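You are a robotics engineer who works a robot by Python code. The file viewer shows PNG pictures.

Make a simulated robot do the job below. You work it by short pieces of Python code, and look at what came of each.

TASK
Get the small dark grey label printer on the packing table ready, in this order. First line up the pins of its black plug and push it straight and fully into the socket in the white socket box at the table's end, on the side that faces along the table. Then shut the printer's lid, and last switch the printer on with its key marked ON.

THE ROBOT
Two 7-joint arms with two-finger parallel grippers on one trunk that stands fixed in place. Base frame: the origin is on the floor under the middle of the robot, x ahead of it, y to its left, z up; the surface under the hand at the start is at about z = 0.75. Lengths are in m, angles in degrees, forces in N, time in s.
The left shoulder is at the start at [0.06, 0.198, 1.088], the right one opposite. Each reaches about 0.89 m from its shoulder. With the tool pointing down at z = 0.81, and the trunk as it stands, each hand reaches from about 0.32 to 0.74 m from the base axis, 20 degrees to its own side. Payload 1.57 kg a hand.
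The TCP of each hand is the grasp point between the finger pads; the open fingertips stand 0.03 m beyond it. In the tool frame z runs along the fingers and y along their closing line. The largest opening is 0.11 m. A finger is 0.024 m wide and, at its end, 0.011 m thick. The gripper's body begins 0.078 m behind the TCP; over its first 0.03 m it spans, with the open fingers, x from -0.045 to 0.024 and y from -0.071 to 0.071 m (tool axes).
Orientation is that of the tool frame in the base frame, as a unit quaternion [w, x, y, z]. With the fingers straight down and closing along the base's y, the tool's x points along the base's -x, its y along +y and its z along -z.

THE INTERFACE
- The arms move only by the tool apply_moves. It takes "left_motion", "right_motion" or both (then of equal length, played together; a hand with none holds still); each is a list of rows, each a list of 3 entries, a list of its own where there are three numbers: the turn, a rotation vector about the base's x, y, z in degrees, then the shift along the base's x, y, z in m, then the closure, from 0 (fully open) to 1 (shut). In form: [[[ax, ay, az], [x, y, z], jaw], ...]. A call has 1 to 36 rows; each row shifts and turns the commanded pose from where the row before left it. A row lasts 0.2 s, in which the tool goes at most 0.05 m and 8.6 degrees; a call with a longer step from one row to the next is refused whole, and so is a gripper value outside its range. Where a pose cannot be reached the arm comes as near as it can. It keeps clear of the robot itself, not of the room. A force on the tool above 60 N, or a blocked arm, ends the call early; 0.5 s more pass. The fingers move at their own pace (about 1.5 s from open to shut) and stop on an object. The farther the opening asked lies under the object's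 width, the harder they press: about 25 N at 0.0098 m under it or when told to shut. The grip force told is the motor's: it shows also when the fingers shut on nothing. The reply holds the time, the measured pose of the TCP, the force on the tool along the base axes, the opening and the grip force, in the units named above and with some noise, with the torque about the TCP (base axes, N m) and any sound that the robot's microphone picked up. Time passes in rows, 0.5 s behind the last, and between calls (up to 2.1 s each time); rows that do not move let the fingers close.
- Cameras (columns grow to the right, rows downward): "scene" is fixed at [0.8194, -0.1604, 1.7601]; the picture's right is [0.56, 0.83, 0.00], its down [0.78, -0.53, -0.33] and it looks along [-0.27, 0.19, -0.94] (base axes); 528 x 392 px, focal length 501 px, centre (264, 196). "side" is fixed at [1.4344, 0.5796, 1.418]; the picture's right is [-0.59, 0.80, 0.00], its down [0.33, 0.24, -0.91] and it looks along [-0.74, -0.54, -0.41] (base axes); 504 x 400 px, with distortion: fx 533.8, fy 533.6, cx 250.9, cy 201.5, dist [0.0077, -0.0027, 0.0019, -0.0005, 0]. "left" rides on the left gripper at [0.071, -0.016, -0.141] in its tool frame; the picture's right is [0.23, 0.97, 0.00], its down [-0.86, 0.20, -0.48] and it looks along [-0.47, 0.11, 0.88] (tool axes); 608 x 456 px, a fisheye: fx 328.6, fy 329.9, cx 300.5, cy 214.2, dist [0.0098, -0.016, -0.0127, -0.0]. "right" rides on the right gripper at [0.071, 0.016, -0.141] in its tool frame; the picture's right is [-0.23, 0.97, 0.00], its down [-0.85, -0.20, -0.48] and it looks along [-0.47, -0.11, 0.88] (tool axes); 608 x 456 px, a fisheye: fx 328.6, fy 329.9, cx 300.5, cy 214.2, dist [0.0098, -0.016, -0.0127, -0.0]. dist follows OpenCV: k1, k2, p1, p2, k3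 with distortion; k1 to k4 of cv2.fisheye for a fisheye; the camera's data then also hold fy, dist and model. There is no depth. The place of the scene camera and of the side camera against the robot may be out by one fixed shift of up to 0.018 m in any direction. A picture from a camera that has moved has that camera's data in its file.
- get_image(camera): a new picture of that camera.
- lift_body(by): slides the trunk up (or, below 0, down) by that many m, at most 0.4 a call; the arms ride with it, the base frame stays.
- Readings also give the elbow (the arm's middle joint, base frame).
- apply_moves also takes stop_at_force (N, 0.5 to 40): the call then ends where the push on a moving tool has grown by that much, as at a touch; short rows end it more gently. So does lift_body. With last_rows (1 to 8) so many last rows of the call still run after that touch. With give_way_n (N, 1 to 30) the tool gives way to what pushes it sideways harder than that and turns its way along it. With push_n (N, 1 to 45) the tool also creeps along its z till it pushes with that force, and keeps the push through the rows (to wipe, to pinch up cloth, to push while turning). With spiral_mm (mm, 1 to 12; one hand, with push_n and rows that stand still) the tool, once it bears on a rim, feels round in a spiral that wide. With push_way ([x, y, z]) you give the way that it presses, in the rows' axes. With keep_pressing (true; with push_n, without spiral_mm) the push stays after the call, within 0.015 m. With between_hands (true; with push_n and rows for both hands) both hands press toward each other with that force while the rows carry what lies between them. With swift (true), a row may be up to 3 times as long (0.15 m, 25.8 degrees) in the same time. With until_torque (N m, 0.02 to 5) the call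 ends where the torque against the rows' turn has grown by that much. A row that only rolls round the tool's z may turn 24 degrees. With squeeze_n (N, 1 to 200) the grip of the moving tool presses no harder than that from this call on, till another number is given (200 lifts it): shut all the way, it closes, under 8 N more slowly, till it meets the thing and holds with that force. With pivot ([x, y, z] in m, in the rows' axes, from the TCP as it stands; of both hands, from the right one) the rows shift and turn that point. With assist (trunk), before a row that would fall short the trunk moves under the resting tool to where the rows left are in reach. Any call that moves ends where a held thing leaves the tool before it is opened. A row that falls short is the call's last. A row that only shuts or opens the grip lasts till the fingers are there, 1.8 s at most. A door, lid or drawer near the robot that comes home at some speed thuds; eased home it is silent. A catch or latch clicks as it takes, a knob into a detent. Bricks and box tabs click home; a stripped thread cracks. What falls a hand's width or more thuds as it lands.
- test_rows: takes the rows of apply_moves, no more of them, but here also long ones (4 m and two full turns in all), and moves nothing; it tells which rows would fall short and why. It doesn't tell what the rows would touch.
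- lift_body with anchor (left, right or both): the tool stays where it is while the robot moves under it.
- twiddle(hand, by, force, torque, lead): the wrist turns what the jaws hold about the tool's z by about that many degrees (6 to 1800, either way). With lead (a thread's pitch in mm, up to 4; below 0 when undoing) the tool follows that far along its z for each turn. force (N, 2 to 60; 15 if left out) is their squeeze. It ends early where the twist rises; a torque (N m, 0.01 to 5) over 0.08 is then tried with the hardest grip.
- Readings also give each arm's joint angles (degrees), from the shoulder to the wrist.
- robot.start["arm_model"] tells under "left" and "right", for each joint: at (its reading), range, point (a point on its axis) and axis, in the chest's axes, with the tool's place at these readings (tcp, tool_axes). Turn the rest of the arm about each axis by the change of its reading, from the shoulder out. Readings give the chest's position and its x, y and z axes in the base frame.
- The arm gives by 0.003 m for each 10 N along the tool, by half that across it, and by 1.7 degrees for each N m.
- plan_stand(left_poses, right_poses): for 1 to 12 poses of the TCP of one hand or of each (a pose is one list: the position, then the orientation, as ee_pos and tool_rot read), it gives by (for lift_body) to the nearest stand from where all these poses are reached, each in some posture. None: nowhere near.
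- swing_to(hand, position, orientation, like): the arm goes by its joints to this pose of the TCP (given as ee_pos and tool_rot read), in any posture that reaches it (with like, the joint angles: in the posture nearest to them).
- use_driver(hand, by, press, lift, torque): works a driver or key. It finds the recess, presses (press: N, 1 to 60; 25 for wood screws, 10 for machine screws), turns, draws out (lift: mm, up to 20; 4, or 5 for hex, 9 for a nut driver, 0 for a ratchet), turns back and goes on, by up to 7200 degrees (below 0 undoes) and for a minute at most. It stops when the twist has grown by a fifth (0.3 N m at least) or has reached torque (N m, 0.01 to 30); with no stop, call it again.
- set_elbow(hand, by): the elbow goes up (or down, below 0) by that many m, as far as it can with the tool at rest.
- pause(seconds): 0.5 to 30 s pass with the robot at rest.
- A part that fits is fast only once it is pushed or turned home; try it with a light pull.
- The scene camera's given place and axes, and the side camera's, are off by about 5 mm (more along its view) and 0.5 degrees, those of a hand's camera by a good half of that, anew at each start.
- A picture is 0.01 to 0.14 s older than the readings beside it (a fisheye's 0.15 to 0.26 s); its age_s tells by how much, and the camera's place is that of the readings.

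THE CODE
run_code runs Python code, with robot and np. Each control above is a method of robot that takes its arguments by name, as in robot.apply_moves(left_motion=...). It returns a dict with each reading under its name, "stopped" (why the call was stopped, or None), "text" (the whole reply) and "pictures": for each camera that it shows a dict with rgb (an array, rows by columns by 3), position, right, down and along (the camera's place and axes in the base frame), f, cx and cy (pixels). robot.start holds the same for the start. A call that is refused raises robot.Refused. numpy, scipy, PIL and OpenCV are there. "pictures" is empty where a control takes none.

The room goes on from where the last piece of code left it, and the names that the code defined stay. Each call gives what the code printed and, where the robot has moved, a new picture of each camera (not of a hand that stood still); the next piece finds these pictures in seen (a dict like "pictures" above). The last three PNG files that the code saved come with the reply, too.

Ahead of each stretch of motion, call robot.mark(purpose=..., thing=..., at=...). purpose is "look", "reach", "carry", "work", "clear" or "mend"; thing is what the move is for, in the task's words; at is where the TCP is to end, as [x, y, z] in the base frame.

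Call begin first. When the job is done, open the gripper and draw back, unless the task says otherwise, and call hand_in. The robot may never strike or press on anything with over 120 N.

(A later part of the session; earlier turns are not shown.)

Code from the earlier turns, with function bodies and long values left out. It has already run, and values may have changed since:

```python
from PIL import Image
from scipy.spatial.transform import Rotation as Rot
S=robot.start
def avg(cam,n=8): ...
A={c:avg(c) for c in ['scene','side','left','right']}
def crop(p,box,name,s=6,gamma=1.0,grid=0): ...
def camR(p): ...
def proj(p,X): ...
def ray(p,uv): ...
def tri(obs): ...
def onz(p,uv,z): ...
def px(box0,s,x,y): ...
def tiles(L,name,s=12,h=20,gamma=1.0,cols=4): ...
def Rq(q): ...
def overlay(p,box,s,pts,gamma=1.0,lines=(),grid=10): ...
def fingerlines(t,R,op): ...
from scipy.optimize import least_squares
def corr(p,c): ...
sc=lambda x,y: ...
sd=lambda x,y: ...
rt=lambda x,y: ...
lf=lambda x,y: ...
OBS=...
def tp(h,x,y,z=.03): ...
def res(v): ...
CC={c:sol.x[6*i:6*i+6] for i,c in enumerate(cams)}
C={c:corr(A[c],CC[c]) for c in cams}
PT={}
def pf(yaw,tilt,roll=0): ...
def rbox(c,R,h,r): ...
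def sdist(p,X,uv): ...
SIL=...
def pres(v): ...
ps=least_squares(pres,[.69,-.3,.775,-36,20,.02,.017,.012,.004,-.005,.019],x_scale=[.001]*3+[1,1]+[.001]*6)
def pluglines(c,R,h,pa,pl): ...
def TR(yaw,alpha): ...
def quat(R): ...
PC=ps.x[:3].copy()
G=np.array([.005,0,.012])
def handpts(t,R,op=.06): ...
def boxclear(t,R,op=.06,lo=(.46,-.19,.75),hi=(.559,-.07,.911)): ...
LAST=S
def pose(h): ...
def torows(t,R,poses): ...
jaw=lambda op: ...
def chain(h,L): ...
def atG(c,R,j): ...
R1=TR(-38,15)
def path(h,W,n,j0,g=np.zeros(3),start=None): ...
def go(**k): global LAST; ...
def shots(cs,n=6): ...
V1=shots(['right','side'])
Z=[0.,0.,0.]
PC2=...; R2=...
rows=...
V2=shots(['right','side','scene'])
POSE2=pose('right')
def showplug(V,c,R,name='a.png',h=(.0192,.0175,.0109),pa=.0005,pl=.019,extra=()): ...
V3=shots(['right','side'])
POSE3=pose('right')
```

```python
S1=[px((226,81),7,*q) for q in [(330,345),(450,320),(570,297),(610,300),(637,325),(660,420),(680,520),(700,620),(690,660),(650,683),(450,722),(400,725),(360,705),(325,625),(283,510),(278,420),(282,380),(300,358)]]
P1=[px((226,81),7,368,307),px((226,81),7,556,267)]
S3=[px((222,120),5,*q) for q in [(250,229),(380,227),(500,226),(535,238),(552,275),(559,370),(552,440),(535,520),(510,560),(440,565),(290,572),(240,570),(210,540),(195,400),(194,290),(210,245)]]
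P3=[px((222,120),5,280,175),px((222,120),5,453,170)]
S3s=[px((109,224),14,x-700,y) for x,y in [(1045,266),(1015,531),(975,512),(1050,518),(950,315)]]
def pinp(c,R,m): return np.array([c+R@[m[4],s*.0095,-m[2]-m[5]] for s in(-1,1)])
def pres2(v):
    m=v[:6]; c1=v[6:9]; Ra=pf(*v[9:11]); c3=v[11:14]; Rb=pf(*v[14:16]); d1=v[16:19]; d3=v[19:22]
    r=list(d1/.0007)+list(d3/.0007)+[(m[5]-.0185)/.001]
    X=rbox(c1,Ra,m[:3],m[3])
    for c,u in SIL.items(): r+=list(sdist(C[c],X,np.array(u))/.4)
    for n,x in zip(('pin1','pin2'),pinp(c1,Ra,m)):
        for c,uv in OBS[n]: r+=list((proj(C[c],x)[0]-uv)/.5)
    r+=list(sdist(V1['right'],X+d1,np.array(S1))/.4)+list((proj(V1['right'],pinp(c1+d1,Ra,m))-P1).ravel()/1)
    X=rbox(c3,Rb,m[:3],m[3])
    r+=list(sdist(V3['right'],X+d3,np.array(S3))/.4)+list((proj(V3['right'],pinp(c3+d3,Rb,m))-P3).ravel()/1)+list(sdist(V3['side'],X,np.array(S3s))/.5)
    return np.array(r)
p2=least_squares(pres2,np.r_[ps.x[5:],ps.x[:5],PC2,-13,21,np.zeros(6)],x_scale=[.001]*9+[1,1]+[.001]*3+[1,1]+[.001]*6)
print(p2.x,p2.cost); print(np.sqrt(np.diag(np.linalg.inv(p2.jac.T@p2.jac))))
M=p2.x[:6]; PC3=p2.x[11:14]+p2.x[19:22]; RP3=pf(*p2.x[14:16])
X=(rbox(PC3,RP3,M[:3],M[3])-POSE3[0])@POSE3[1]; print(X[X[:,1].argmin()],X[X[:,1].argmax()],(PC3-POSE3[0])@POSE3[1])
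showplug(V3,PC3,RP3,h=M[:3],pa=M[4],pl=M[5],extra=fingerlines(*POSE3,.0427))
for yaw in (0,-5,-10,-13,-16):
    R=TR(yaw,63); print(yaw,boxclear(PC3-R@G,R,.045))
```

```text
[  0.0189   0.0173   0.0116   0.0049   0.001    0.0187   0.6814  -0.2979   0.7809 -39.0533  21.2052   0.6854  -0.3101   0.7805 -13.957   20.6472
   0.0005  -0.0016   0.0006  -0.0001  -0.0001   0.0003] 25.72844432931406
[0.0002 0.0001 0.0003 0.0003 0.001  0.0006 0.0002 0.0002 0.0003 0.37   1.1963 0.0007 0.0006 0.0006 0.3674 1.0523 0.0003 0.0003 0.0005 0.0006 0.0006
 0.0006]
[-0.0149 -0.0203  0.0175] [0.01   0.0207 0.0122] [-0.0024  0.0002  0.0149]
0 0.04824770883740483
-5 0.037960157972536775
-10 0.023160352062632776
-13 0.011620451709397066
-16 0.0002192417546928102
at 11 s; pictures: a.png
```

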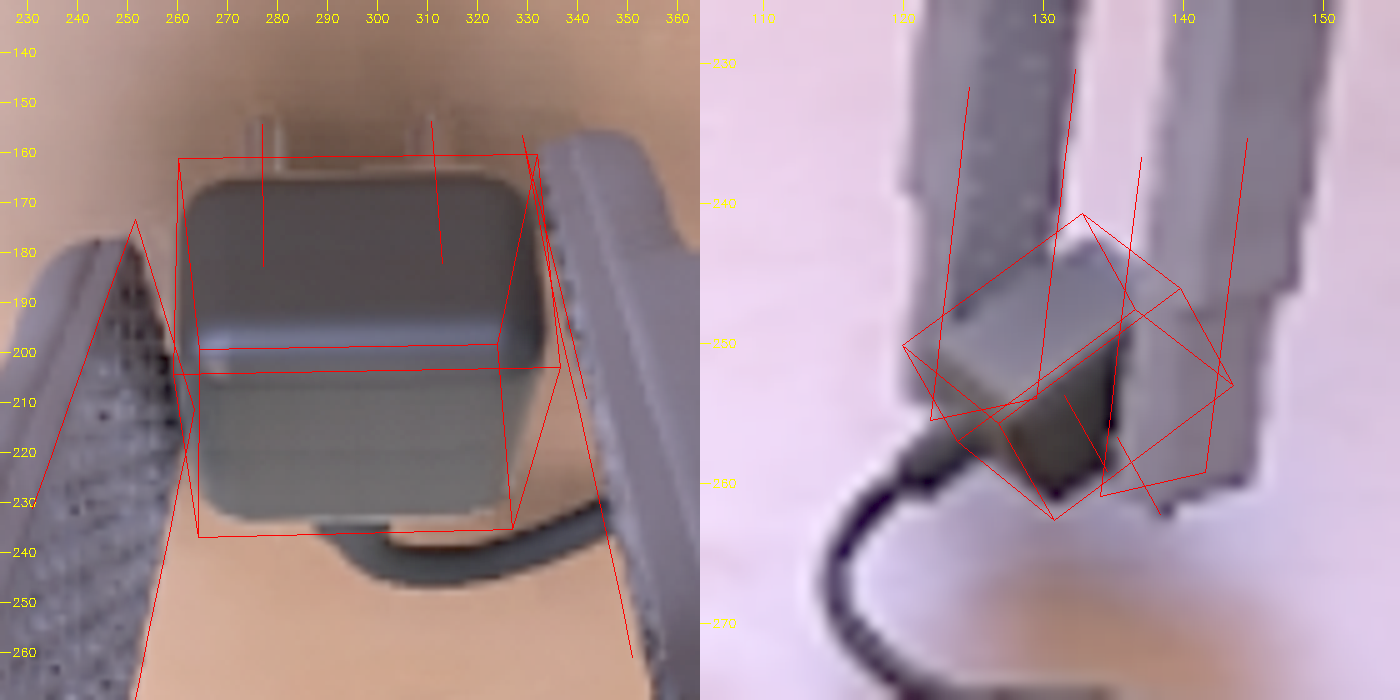

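```python
jo=jaw(.042)
G0=(PC3-POSE3[0])@POSE3[1]
Ra=TR(0,42); Gm=(G0+G)/2; Gm[1]=0
rows=path('right',[(1,PC3-Ra@Gm+Ra@G,Ra,jo)],8,jo,G)
print(robot.test_rows(right_motion=rows)['text'])
go(right_motion=rows)
V4=shots(['right','side']); POSE4=pose('right')
showplug(V4,PC3,RP3,h=M[:3],pa=M[4],pl=M[5])
```

```text
max step 4.5 0.001 box clearance 0.053
every row is in reach
time_s: 12.6
left_ee_pos: [0.5049, 0.1712, 1.1035]
left_tool_rot: [0.0, 0.0, 1.0, 0.0]
left_force: [0.2, 0.2, 0.5]
left_torque: [-0.04, 0.01, 0.01]
left_opening: 0.1099
left_finger_force: 0.1
left_joint angles: [-48.8, 21.5, -44.2, 87.8, -5.2, 78.7, 7.4]
left_elbow: [0.1677, 0.214, 1.3752]
right_ee_pos: [0.6775, -0.3118, 0.7893]
right_tool_rot: [0.36, -0.004, 0.933, 0.0]
right_force: [-0.3, -0.3, 0.6]
right_torque: [-0.05, 0.02, -0.11]
right_opening: 0.0422
right_finger_force: 1.6
right_joint angles: [3.0, 49.6, -19.2, 96.8, -31.5, -12.7, 15.9]
right_elbow: [0.3153, -0.2812, 1.2432]
right joints allow a turn about the tool's z of: [330.0, -280.0]
trunk travel left (down, up): [-0.536, 0.054]
chest position: [0.0021, 0.0006, 1.0881]
chest axes: [[1.0, 0.0, -0.002], [0.0, 1.0, 0.0006], [0.002, -0.0006, 1.0]]
at 13 s; pictures: scene, right, side, a.png
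```

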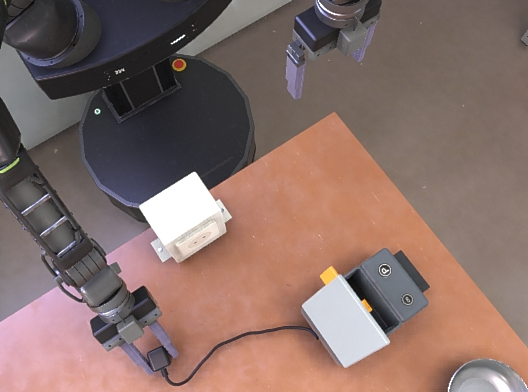

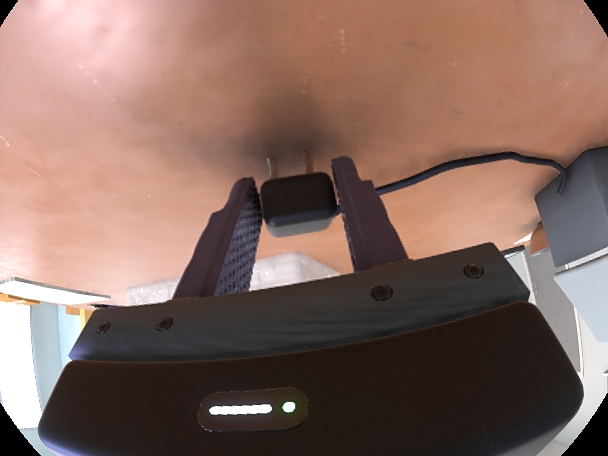

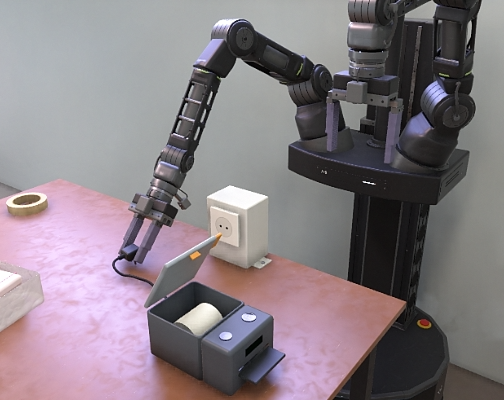

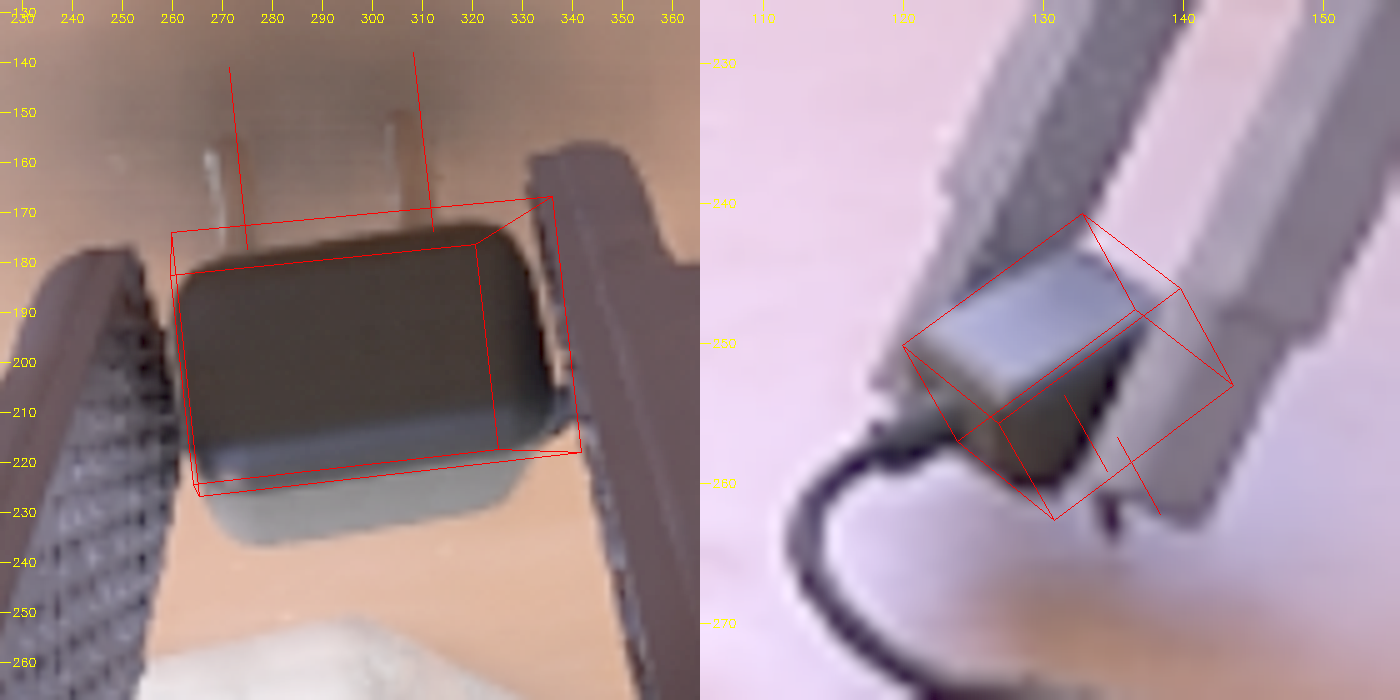

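```python
def fitplug(D,c0,e0,tie=.0007):
    # D: list of (cam, silhouette points, {pin index: uv}, is_hand)
    def f(v):
        R=pf(*v[3:6]); r=list(v[6:9]/tie)
        for p,s,pins,hand in D:
            c=v[:3]+(0 if hand else v[6:9])
            if len(s): r+=list(sdist(p,rbox(c,R,M[:3],M[3]),np.array(s))/.4)
            for i,uv in pins.items(): r+=list((proj(p,pinp(c,R,M)[i])[0]-uv)/(1 if hand else .6))
        return np.array(r)
    s=least_squares(f,np.r_[c0,e0,0,0,0],x_scale=[.001]*3+[1]*3+[.001]*3)
    print(s.x,round(s.cost,1),np.sqrt(np.diag(np.linalg.inv(s.jac.T@s.jac)))[:6]); return s.x[:3],pf(*s.x[3:6])
f=lambda L:[px((226,128),5,*q) for q in L]; g=lambda L:[px((106,226),14,x-700,y) for x,y in L]
PC4,RP4=fitplug([(V4['right'],f([(230,255),(350,238),(460,223),(500,230),(525,265),(545,340),(555,410),(505,508),(400,528),(270,547),(225,535),(185,470),(176,380),(175,305),(190,272)]),dict(enumerate(f([(222,150),(405,120)]))),1),
(V4['side'],g([(1085,250),(1000,288),(915,335),(1030,492),(985,470),(1060,478),(1130,280)]),{1:g([(1113,537)])[0]},0)],PC3,[-14,8,0])
print(pinp(PC4,RP4,M))
X=(rbox(PC4,RP4,M[:3],M[3])-POSE4[0])@POSE4[1]; print(X[X[:,1].argmin()],X[X[:,1].argmax()],(PC4-POSE4[0])@POSE4[1])
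showplug(V4,PC4,RP4,h=M[:3],pa=M[4],pl=M[5])
sc4=avg('scene')
Image.fromarray(np.vstack([crop(p,(130,310,330,392),None,5,.8) for p in (A['scene'],V2['scene'],sc4)])).save('b.png')
```

```text
[ 0.6897 -0.3109  0.7837 -8.9479  7.056  -0.2835 -0.0001  0.001  -0.0013] 19.7 [0.0004 0.0001 0.0002 0.4945 0.4104 0.3918]
[[ 0.6854 -0.32    0.7535]
 [ 0.6884 -0.3012  0.7534]]
[-0.0173 -0.0186  0.0165] [0.0068 0.0202 0.0081] [-0.0052  0.0008  0.0123]
at 13 s; pictures: a.png, b.png
```

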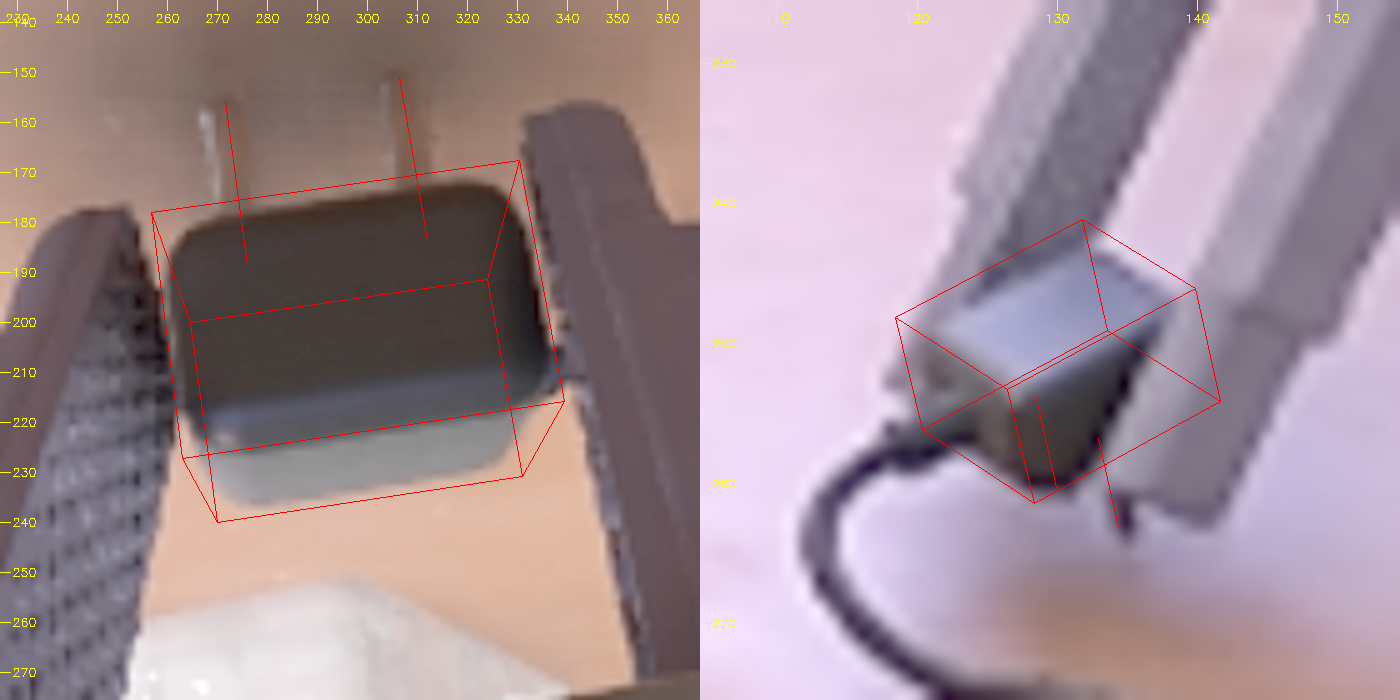

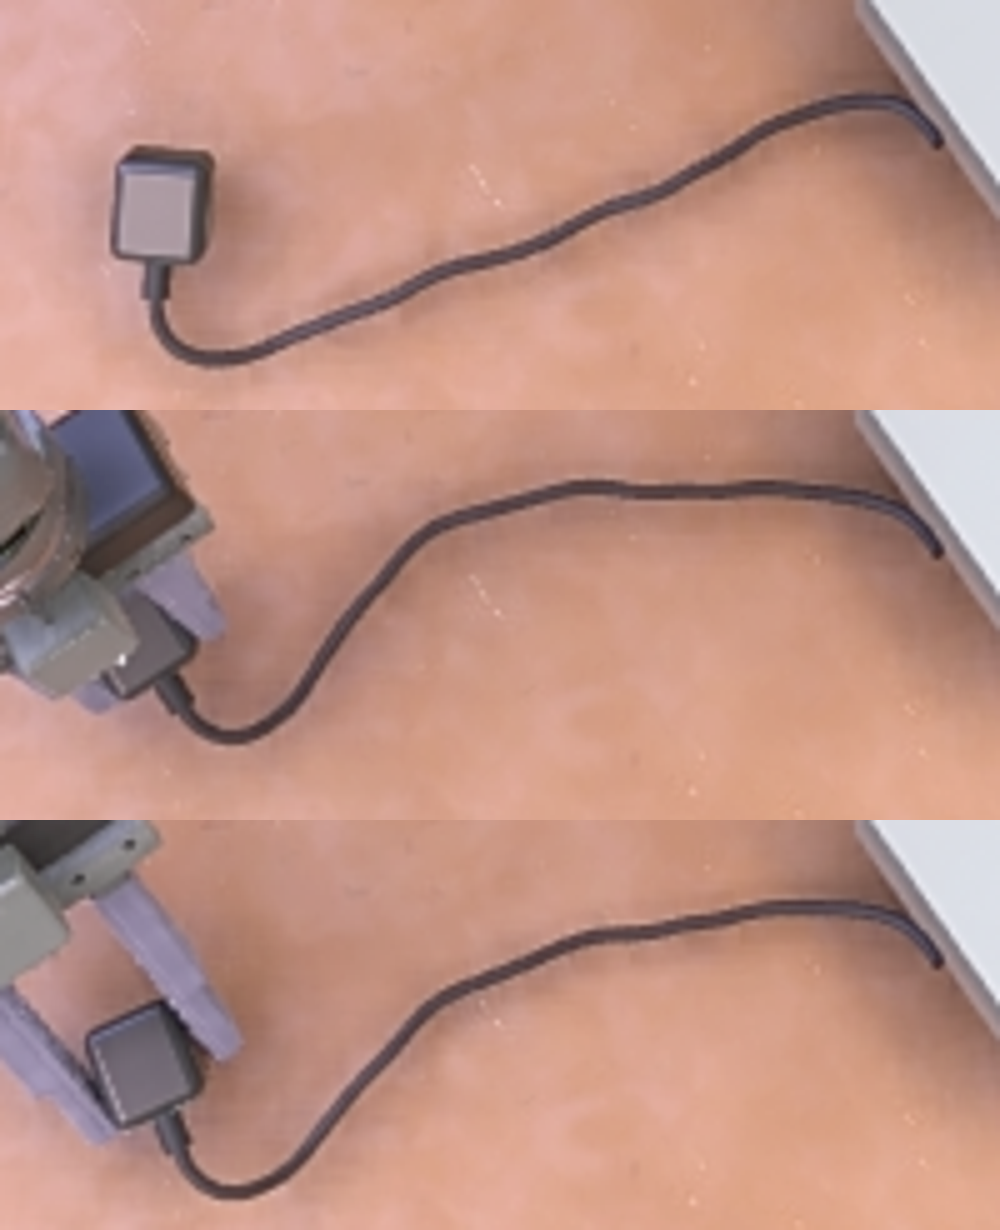

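```python
pts=[(940,145),(905,108),(860,101),(790,120),(720,160),(660,192),(600,213),(540,245),(450,270),(380,303),(310,330),(250,355),(200,358),(168,340),(156,300)]
zz=np.interp(range(len(pts)),[0,3,10,14],[.772,.755,.755,.769])
CP=np.array([onz(C['scene'],px((130,310),5,*q),z)[:2] for q,z in zip(pts,zz)])
s=np.r_[0,np.cumsum(np.linalg.norm(np.diff(CP,axis=0),axis=1))]; print(CP[0],CP[-1],s[-1])
N=24; Q=np.c_[[np.interp(np.linspace(0,s[-1],N+1),s,CP[:,i]) for i in(0,1)]].T
pin0=(PT['pin1']+PT['pin2'])[:2]/2
seg=np.diff(np.vstack([Q,pin0]),axis=0); ln=np.linalg.norm(seg,axis=1); an=np.arctan2(seg[:,1],seg[:,0])
def elast(p,yaw=None):
    def end(k): a=an+np.cumsum(k); return Q[0]+[ln@np.cos(a),ln@np.sin(a)]
    def f(k): return np.r_[k,(end(k)-p)*1e3,[] if yaw is None else [(k.sum()-np.radians(yaw+39))*100]]
    k=least_squares(f,np.zeros(N+1)).x
    return np.degrees(k.sum())-39,np.linalg.norm(end(k)-p)*1e6/ln[0],k[-1]/ln[0]
print('now',elast(np.array([.687,-.311]),-9),elast(np.array([.687,-.311])))
for x in (.72,.74,.76,.78):
    for y in (-.31,-.32,-.33):
        yw,F,_=elast(np.array([x,y])); c=np.array([x,y,.781])+pf(yw,0)@[.011,0,0]; R=TR(yw,63)
        print(x,y,round(yw,1),round(F,1),round(boxclear(c-R@G,R,.05),3),c-R@G-R[:,2]*.243,robot.test_rows(right_motion=chain('right',[atG(c,TR(yw,42),.6),atG(c,R,.6)]))['text'])
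```

```text
[ 0.8278 -0.044 ] [ 0.7074 -0.3193] 0.332423926518217
now (np.float64(-9.001103483572187), np.float64(239.60689455106638), np.float64(3.5870897089156712)) (np.float64(-25.02516958316309), np.float64(24.09189854400345), np.float64(1.037404084544142))
0.72 -0.31 -30.3 15.0 -0.046 [ 0.5352 -0.2022  0.9012] every row is in reach
0.72 -0.32 -21.0 9.6 -0.005 [ 0.5203 -0.2432  0.9012] every row is in reach
0.72 -0.33 -11.6 36.6 0.039 [ 0.5104 -0.287   0.9012] every row is in reach
0.74 -0.31 -31.0 30.4 -0.048 [ 0.5565 -0.2     0.9012] every row is in reach
0.74 -0.32 -21.7 11.5 -0.007 [ 0.5413 -0.2408  0.9012] every row is in reach
0.74 -0.33 -12.3 17.8 0.036 [ 0.531  -0.2843  0.9012] every row is in reach
0.76 -0.31 -30.2 42.5 -0.038 [ 0.5751 -0.2024  0.9012] every row is in reach
0.76 -0.32 -20.9 23.6 -0.004 [ 0.5602 -0.2435  0.9012] every row is in reach
0.76 -0.33 -11.6 9.4 0.039 [ 0.5504 -0.2871  0.9012] every row is in reach
0.78 -0.31 -27.9 51.7 -0.02 [ 0.5909 -0.2099  0.9012] every row is in reach
0.78 -0.32 -18.7 32.9 0.006 [ 0.5773 -0.2515  0.9012] every row is in reach
0.78 -0.33 -9.3 13.6 0.048 [ 0.5689 -0.2953  0.9012] every row is in reach
at 13 s; pictures: scene, side
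```

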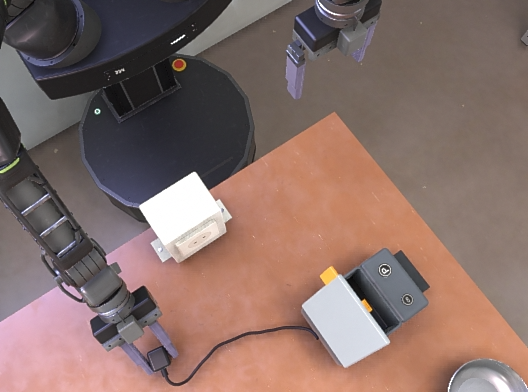

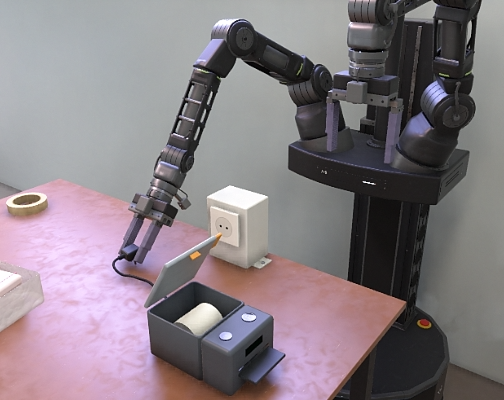

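```python
robot.mark(purpose='mend',thing='black plug',at=[.745,-.33,.789])
go(right_motion=[[Z,Z,1.0]],squeeze_n=10)
V5=shots(['right','side']); POSE5=pose('right')
showplug(V5,PC4,RP4,h=M[:3],pa=M[4],pl=M[5])
```

```text
time_s: 13.6
left_ee_pos: [0.505, 0.1714, 1.1034]
left_tool_rot: [0.0, 0.0, 1.0, 0.0]
left_force: [-0.3, -0.5, 0.3]
left_mean force: [0.05, -0.18, -0.19]
left_torque: [0.04, -0.01, 0.0]
left_opening: 0.1099
left_finger_force: 0.1
left_joint angles: [-48.7, 21.5, -44.2, 87.8, -5.2, 78.7, 7.4]
left_elbow: [0.1677, 0.214, 1.3752]
right_ee_pos: [0.6777, -0.3118, 0.7892]
right_tool_rot: [0.357, -0.001, 0.934, -0.001]
right_force: [-0.8, -0.2, 0.4]
right_mean force: [-0.1, -1.03, -0.03]
right_torque: [-0.02, 0.02, -0.07]
right_opening: 0.0361
right_finger_force: 9.1
right_joint angles: [2.7, 49.7, -19.4, 96.7, -31.2, -12.4, 16.0]
right_elbow: [0.3195, -0.2811, 1.2425]
right joints allow a turn about the tool's z of: [330.0, -280.0]
trunk travel left (down, up): [-0.536, 0.054]
chest position: [0.0021, 0.0008, 1.0881]
chest axes: [[1.0, 0.0, -0.002], [0.0, 1.0, 0.0004], [0.002, -0.0004, 1.0]]
at 14 s; pictures: scene, right, side, a.png
```

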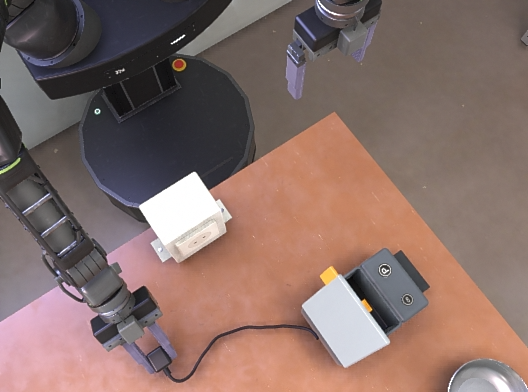

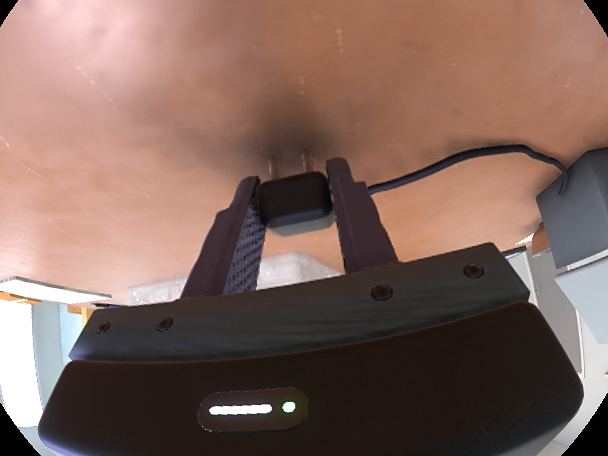

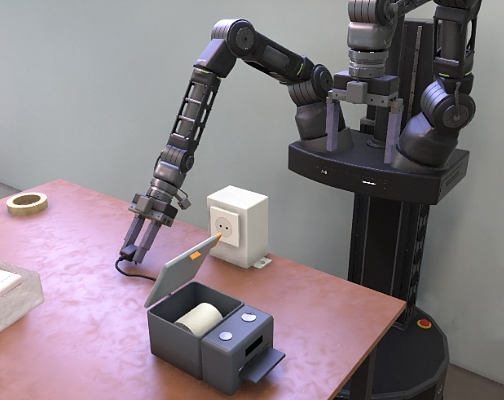

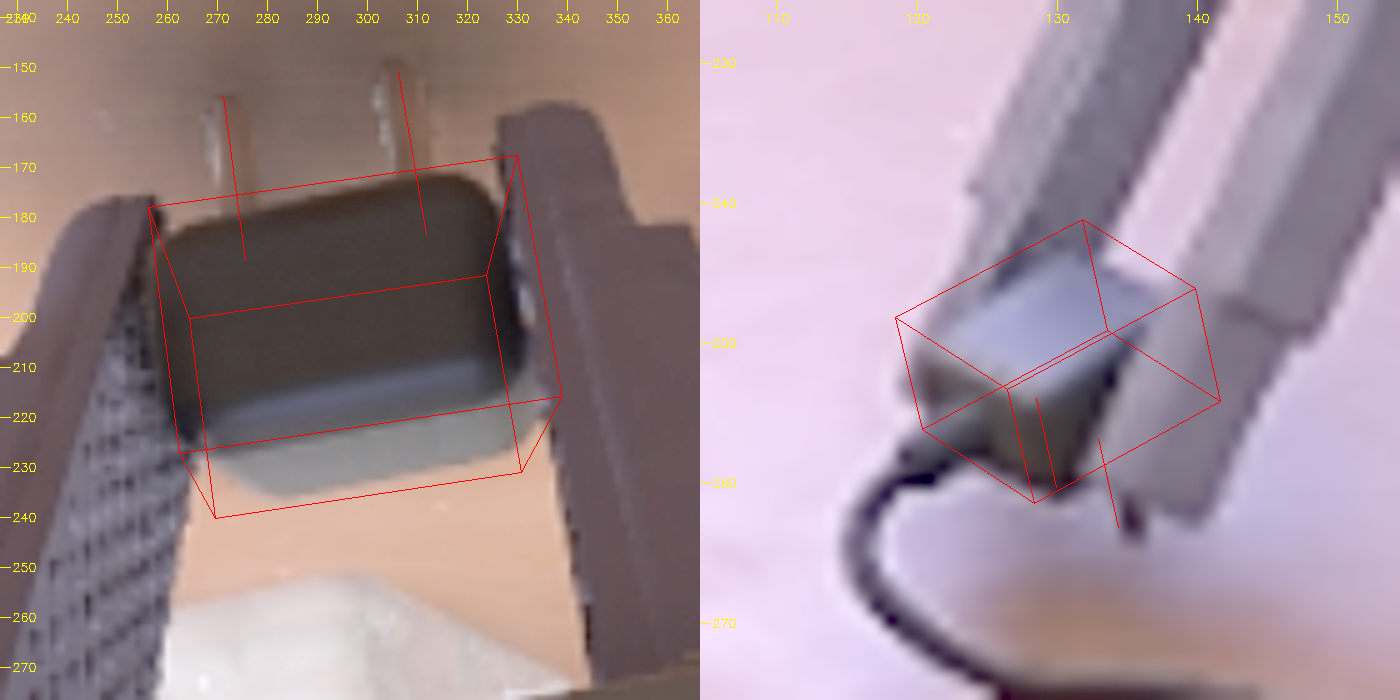

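```python
pm=pinp(PC4,RP4,M).mean(0); gp=(pm-POSE5[0])@POSE5[1]
tgt=np.array([.75,-.33,pm[2]+.0003])
rows=path('right',[(.25,pm+(tgt-pm)*.2+[0,0,.004],TR(-2.4,42),1),(.75,pm+(tgt-pm)*.8+[0,0,.004],TR(-9.6,42),1),(1,tgt,TR(-12,42),1)],9,1,gp)
go(right_motion=rows+[[Z,Z,1.0],[Z,Z,jaw(.055)]])
V6=shots(['right','side','scene']); POSE6=pose('right')
showplug(V6,np.array([.76,-.332,.781]),pf(-12,21),h=M[:3],pa=M[4],pl=M[5])
```

```text
max step 2.4 0.013 box clearance 0.056
time_s: 16.5
left_ee_pos: [0.505, 0.1715, 1.1033]
left_tool_rot: [0.0, 0.0, 1.0, 0.0]
left_force: [0.0, 0.9, 0.0]
left_mean force: [-0.03, -0.12, -0.12]
left_torque: [0.01, 0.0, 0.01]
left_opening: 0.1099
left_finger_force: 0.1
left_joint angles: [-48.8, 21.5, -44.2, 87.8, -5.3, 78.7, 7.4]
left_elbow: [0.1677, 0.214, 1.3752]
right_ee_pos: [0.7422, -0.3287, 0.789]
right_tool_rot: [0.357, 0.097, 0.928, -0.038]
right_force: [0.3, 0.1, 0.3]
right_mean force: [0.03, -0.04, -0.4]
right_torque: [0.02, 0.01, -0.02]
right_opening: 0.0549
right_finger_force: 0.1
right_joint angles: [-3.3, 60.3, -26.5, 79.1, -18.8, -2.5, 22.4]
right_elbow: [0.345, -0.2407, 1.2042]
right joints allow a turn about the tool's z of: [320.0, -300.0]
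trunk travel left (down, up): [-0.536, 0.054]
chest position: [0.0023, 0.0009, 1.0881]
chest axes: [[1.0, 0.0, -0.0022], [0.0, 1.0, 0.0003], [0.0022, -0.0003, 1.0]]
at 17 s; pictures: scene, right, side
```

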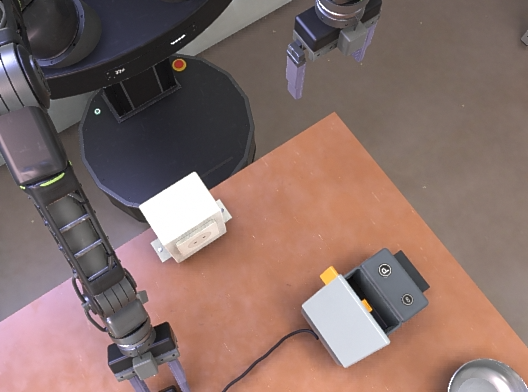

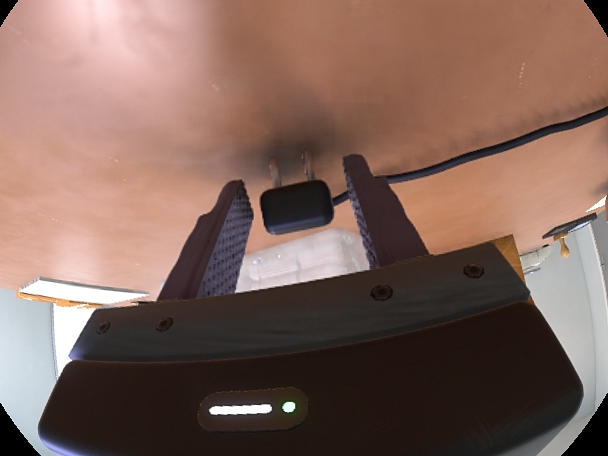

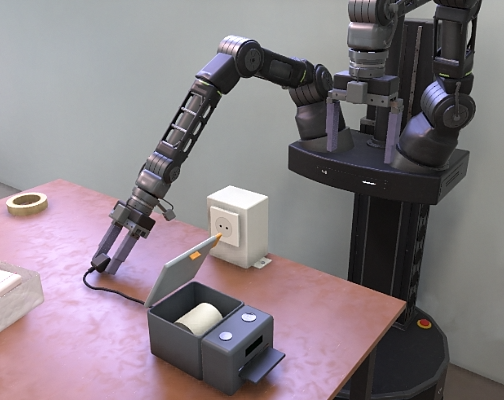

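```python
def showplug(V,c,R,name='a.png',extra=(),cams=('right','side')):
    global FF
    L=pluglines(c,R,M[:3],M[4],M[5])+list(extra); T=[]; FF={}
    for i,k in enumerate(cams):
        p=V[k]; u=proj(p,c)[0].astype(int); w,s=(70,5) if k in('right','left') else (25,14)
        T.append(overlay(p,(u[0]-w,u[1]-w,u[0]+w,u[1]+w),s,[],.6,L))
        FF[k]=(lambda o,s,i:(lambda Q:[px(o,s,x-700*i,y) for x,y in Q]))((u[0]-w,u[1]-w),s,i)
    Image.fromarray(np.hstack(T)).save(name)
showplug(V6,np.array([.76,-.332,.781]),pf(-12,21),'b.png')
```

```text
at 17 s; pictures: b.png
```

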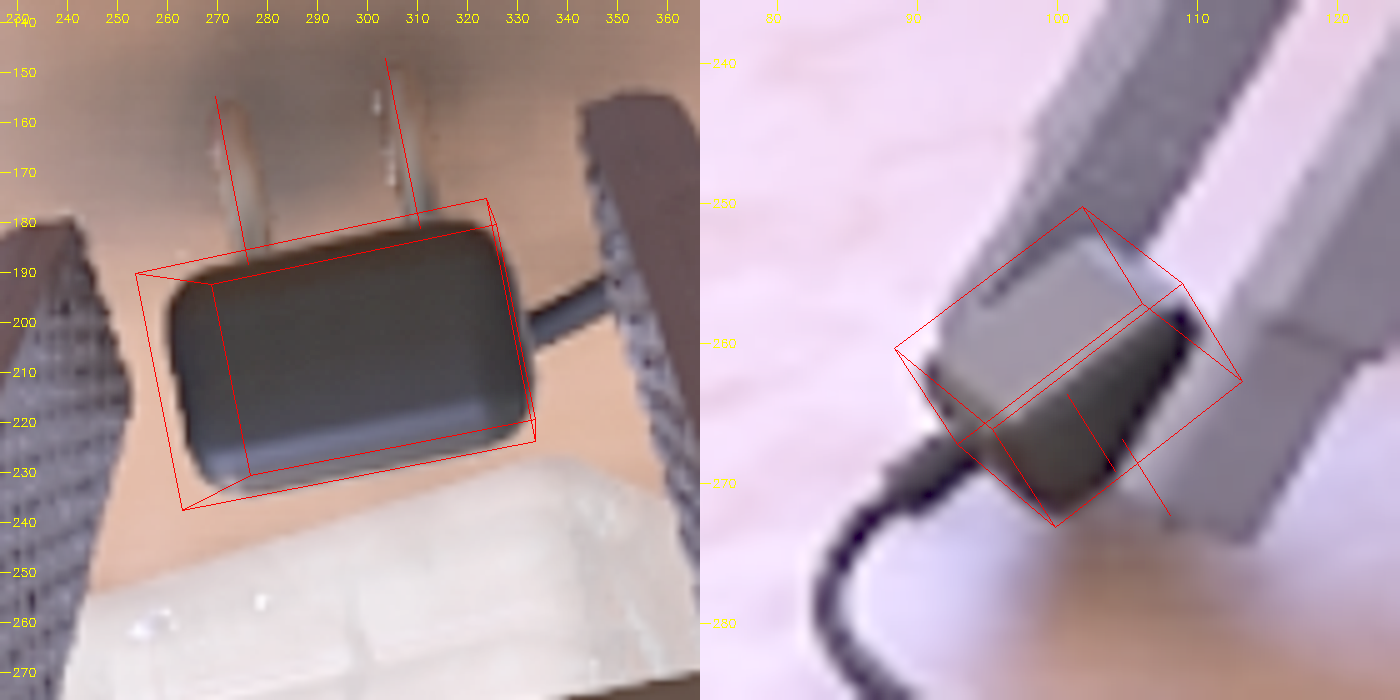

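```python
f=FF['right']; g=FF['side']
D6=[(V6['right'],f([(215,268),(330,243),(450,221),(490,230),(510,265),(525,335),(533,395),(520,430),(470,450),(350,472),(240,489),(205,480),(185,440),(170,345),(168,305),(185,280)]),dict(enumerate(f([(229,108),(399,72)]))),1),
(V6['side'],g([(1080,234),(1010,285),(927,368),(1055,517),(1020,497),(1090,497),(1190,310),(1140,265)]),{},0)]
PC6,RP6=fitplug(D6,[.76,-.332,.781],[-14,21,0])
e=Rot.from_matrix(RP6).as_euler('ZYX',degrees=True); print(e,pinp(PC6,RP6,M))
al=min(64,90-e[1]-4); RG=TR(max(e[0],-14),al); G=np.array([.0045,0,.012])
print(al,boxclear(PC6-RG@G,RG),(PC6-RG@G+RG@[.078,.018,-.157]))
assert 17<e[1]<28 and -19<e[0]<-8
robot.mark(purpose='reach',thing='black plug',at=list(map(float,PC6-RG@G)))
rows=path('right',[(1,PC6,RG,jaw(.048))],7,jaw(.055),G)
go(right_motion=rows)
V7=shots(['right','side']); POSE7=pose('right')
showplug(V7,PC6,RP6,'c.png',extra=fingerlines(*POSE7,LAST['right_opening']))
print((PC6-POSE7[0])@POSE7[1])
```

```text
[  0.763   -0.3321   0.7806 -11.0902  19.3233   1.0517  -0.0016   0.0013  -0.0003] 20.6 [0.0004 0.0002 0.0003 0.4308 0.8903 0.4132]
[-11.0902  19.3233   1.0517] [[ 0.7522 -0.3391  0.7515]
 [ 0.756  -0.3205  0.7518]]
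64 0.04041843245072823 [ 0.5857 -0.279   0.7886]
max step 4.2 0.002 box clearance 0.04
time_s: 18.9
left_ee_pos: [0.505, 0.1717, 1.1033]
left_tool_rot: [0.0, 0.0, 1.0, 0.0]
left_force: [-0.5, 0.1, 0.8]
left_torque: [0.0, -0.01, -0.01]
left_opening: 0.1099
left_finger_force: 0.1
left_joint angles: [-48.8, 21.5, -44.2, 87.9, -5.2, 78.5, 7.4]
left_elbow: [0.1701, 0.2113, 1.3804]
right_ee_pos: [0.7529, -0.331, 0.791]
right_tool_rot: [0.528, 0.077, 0.844, -0.049]
right_force: [-0.4, -0.2, -0.3]
right_torque: [0.01, 0.03, 0.0]
right_opening: 0.0482
right_finger_force: 0.1
right_joint angles: [-11.3, 71.7, -41.0, 85.7, -2.7, -36.9, 21.9]
right_elbow: [0.3602, -0.1884, 1.1682]
right joints allow a turn about the tool's z of: [310.0, -270.0]
trunk travel left (down, up): [-0.536, 0.054]
chest position: [0.0029, -0.0004, 1.0887]
chest axes: [[1.0, 0.0, -0.0022], [0.0, 1.0, 0.0002], [0.0022, -0.0002, 1.0]]
[0.0049 0.0007 0.0136]
at 19 s; pictures: scene, right, side, c.png
```

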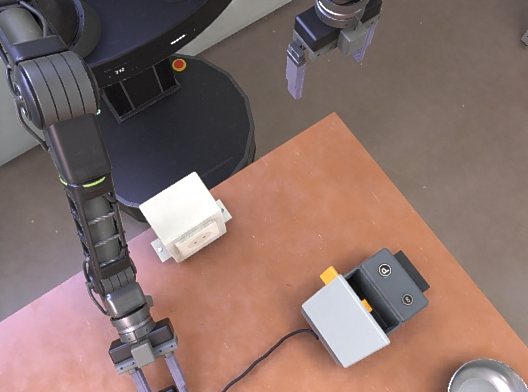

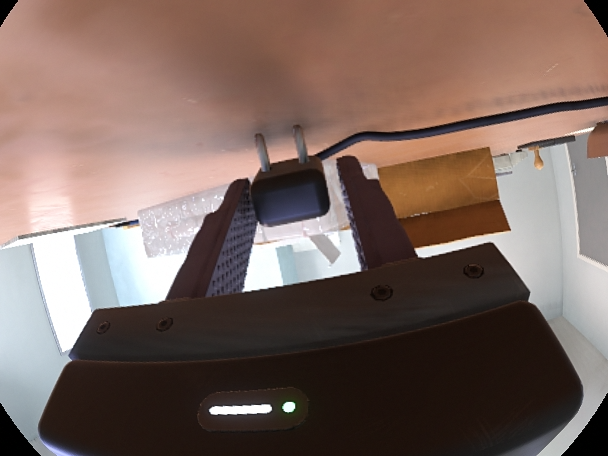

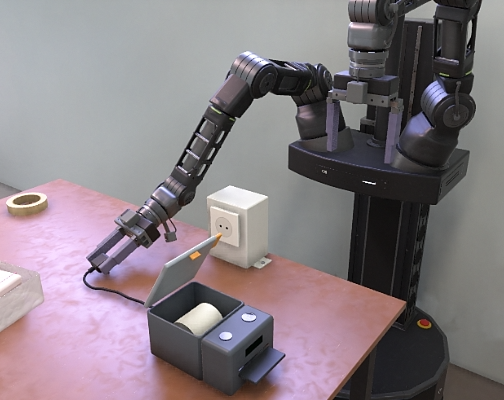

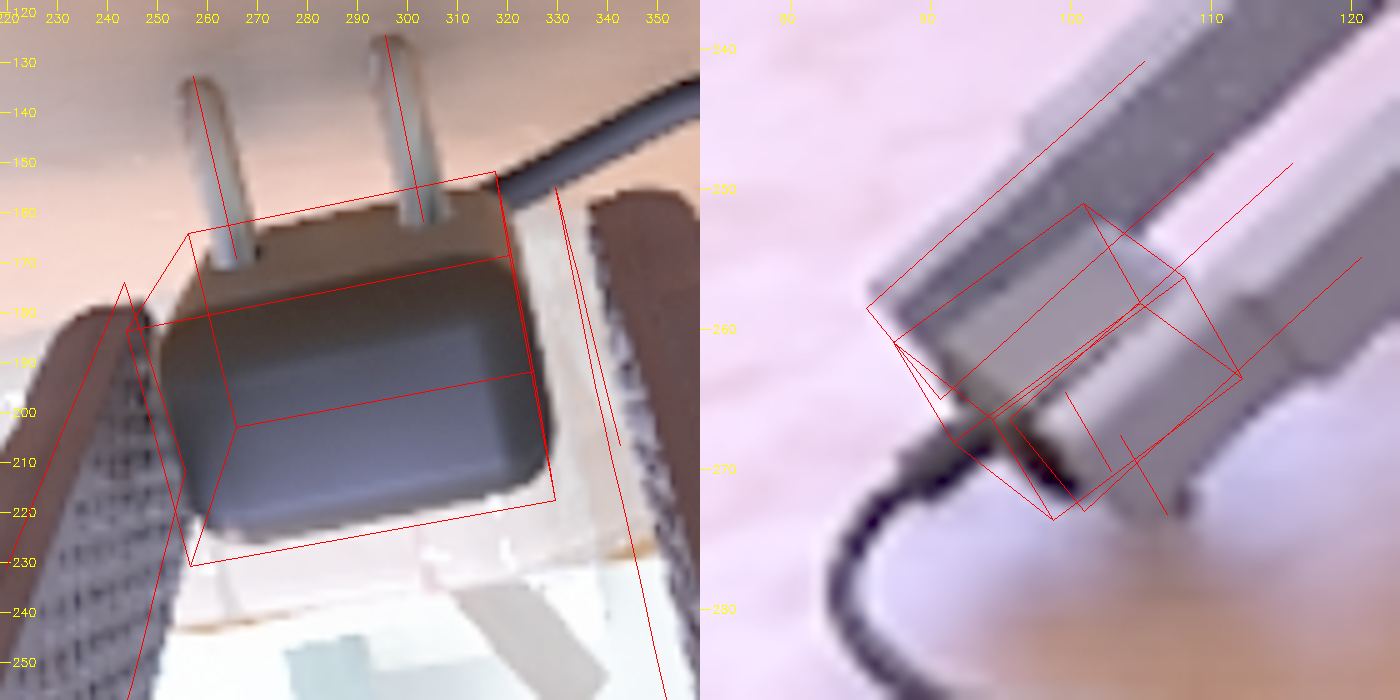

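```python
go(right_motion=[[Z,Z,1.0]],squeeze_n=200)
MOUNT={}
for h in('left','right'):
    R=Rq(S[h+'_tool_rot']); t=np.array(S[h+'_ee_pos']); p=S['pictures'][h]
    MOUNT[h]=((p['position']-t)@R,camR(p)@R)
    print(h,MOUNT[h][0],A[h]['position']-p['position'],A[h]['along']-p['along'])
def intool(p,h):
    q=dict(p); q['position']=MOUNT[h][0]; q['right'],q['down'],q['along']=MOUNT[h][1]; return corr(q,CC[h])
V8=shots(['right','side']); POSE8=pose('right')
showplug(V8,PC6,RP6,'a.png',extra=fingerlines(*POSE8,LAST['right_opening']))
for i in range(3): r=robot.get_image(camera='right'); print(r.keys(),r['pictures']['right']['position'],r['pictures']['right']['along'])
```

```text
time_s: 19.8
left_ee_pos: [0.505, 0.1717, 1.1033]
left_tool_rot: [0.0, 0.0, 1.0, 0.0]
left_force: [0.3, 0.1, 0.9]
left_mean force: [0.01, -0.02, 0.11]
left_torque: [0.0, 0.03, 0.02]
left_opening: 0.1099
left_finger_force: 0.0
left_joint angles: [-48.8, 21.5, -44.2, 87.9, -5.2, 78.5, 7.4]
left_elbow: [0.1701, 0.2113, 1.3804]
right_ee_pos: [0.7524, -0.3306, 0.7907]
right_tool_rot: [0.527, 0.078, 0.845, -0.049]
right_force: [0.5, 0.0, -0.1]
right_mean force: [0.04, -0.11, 0.05]
right_torque: [0.03, -0.01, 0.0]
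right_opening: 0.0356
right_finger_force: 24.7
right_joint angles: [-11.3, 71.7, -41.0, 85.8, -2.7, -36.8, 21.9]
right_elbow: [0.3602, -0.1884, 1.1682]
right joints allow a turn about the tool's z of: [310.0, -270.0]
trunk travel left (down, up): [-0.536, 0.054]
chest position: [0.0029, -0.0004, 1.0887]
chest axes: [[1.0, 0.0, -0.0022], [0.0, 1.0, 0.0001], [0.0022, -0.0001, 1.0]]
left [ 0.0706 -0.0164 -0.1413] [0. 0. 0.] [0. 0. 0.]
right [ 0.0712  0.0156 -0.1407] [0. 0. 0.] [0. 0. 0.]
dict_keys(['stopped', 'text', 'taken', 'pictures']) [ 0.6011 -0.2862  0.7882] [ 0.9565 -0.2897  0.0323]
dict_keys(['stopped', 'text', 'taken', 'pictures']) [ 0.6011 -0.2862  0.7882] [ 0.9565 -0.2897  0.0323]
dict_keys(['stopped', 'text', 'taken', 'pictures']) [ 0.6011 -0.2862  0.7882] [ 0.9565 -0.2897  0.0323]
at 20 s; pictures: scene, right, side, a.png
```

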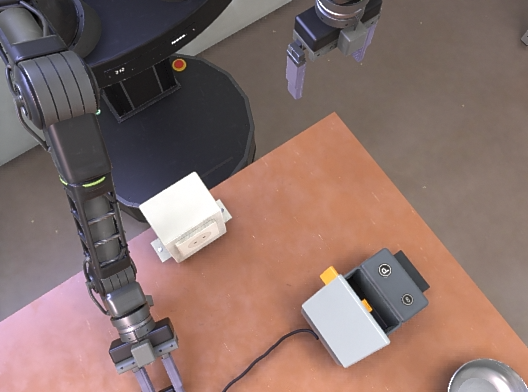

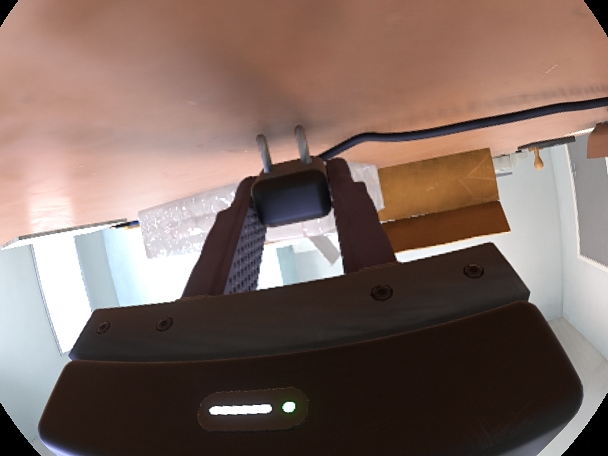

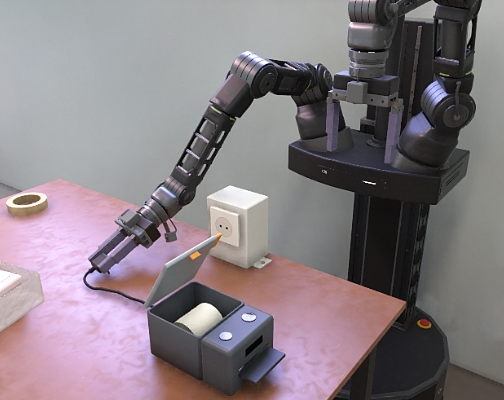

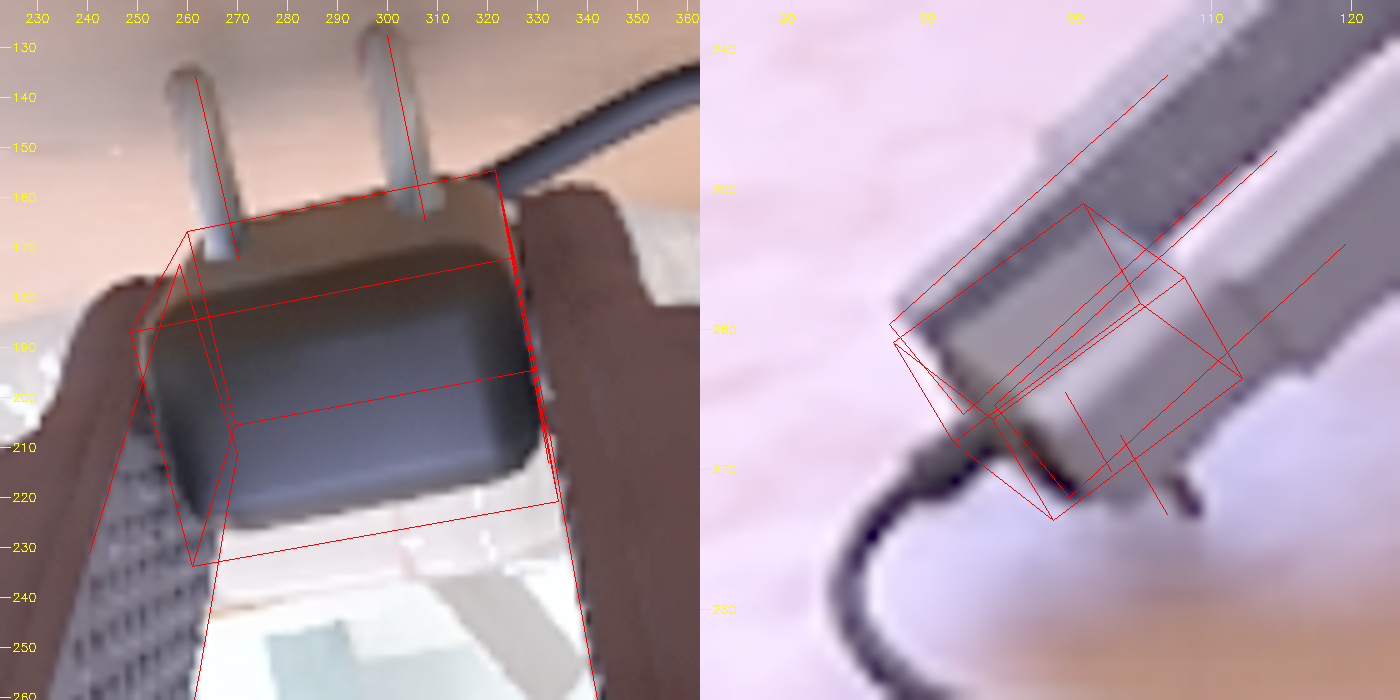

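```python
f=FF['right']; g=FF['side']
S8=f([(147,330),(143,370),(160,450),(180,505),(220,530),(300,520),(400,502),(500,482),(535,450),(520,290),(500,200),(470,177),(350,197),(280,212),(170,270)])
T8=f([(187,73),(381,30)]); B8=f([(228,252),(418,207)])
pt=intool(V8['right'],'right')
def baseP(c,R,m): return np.array([c+R@[m[4],s*.0095,-m[2]] for s in(-1,1)])
RT0=POSE8[1].T@RP6; CT0=(PC6-POSE8[0])@POSE8[1]
def RT(beta,r1=0,r2=0): return TR(0,-beta).T@pf(0,90)@pf(r1,0,r2)
def pres3(v):
    r=list(pres2(v[:22])); m=v[:6]; c=v[22:25]; R=RT(*v[25:28])
    r+=list(v[26:28]/.7)+[c[1]/.001]
    r+=list(sdist(pt,rbox(c,R,m[:3],m[3]),np.array(S8))/.5)+list((proj(pt,pinp(c,R,m))-T8).ravel()/.7)+list((proj(pt,baseP(c,R,m))-B8).ravel()/.7)
    return np.array(r)
p3=least_squares(pres3,np.r_[p2.x,CT0,7,0,0],x_scale=[.001]*9+[1,1]+[.001]*3+[1,1]+[.001]*9+[1]*3)
sd_=np.sqrt(np.diag(np.linalg.inv(p3.jac.T@p3.jac)))
print(p3.x[:6],sd_[:6],p3.x[22:],sd_[22:],p3.cost,p3.x[9:11])
M=p3.x[:6]; CT=p3.x[22:25]; BETA=p3.x[25]; RTp=RT(*p3.x[25:28]); TIP=pinp(CT,RTp,M).mean(0); print('tip in tool',TIP,'world',POSE8[0]+POSE8[1]@TIP)
print('box yaw',np.degrees(np.arctan2(*(PT['flf']+PT['flb']-PT['frf']-PT['frb'])[:2]*[-1,1])))
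```

```text
[ 0.0191  0.0173  0.0115  0.005  -0.0001  0.0181] [0.0002 0.0001 0.0002 0.0002 0.0005 0.0003] [0.0064 0.0002 0.0114 6.979  0.2744 0.6924] [0.0004 0.0002 0.0009 0.7207 0.4801 0.3419] 34.61280106695882 [-39.054   20.7457]
tip in tool [0.0357 0.0005 0.0149] world [ 0.7502 -0.3297  0.752 ]
box yaw -0.15118241802359342
at 20 s; pictures: none, as the robot has not moved
```

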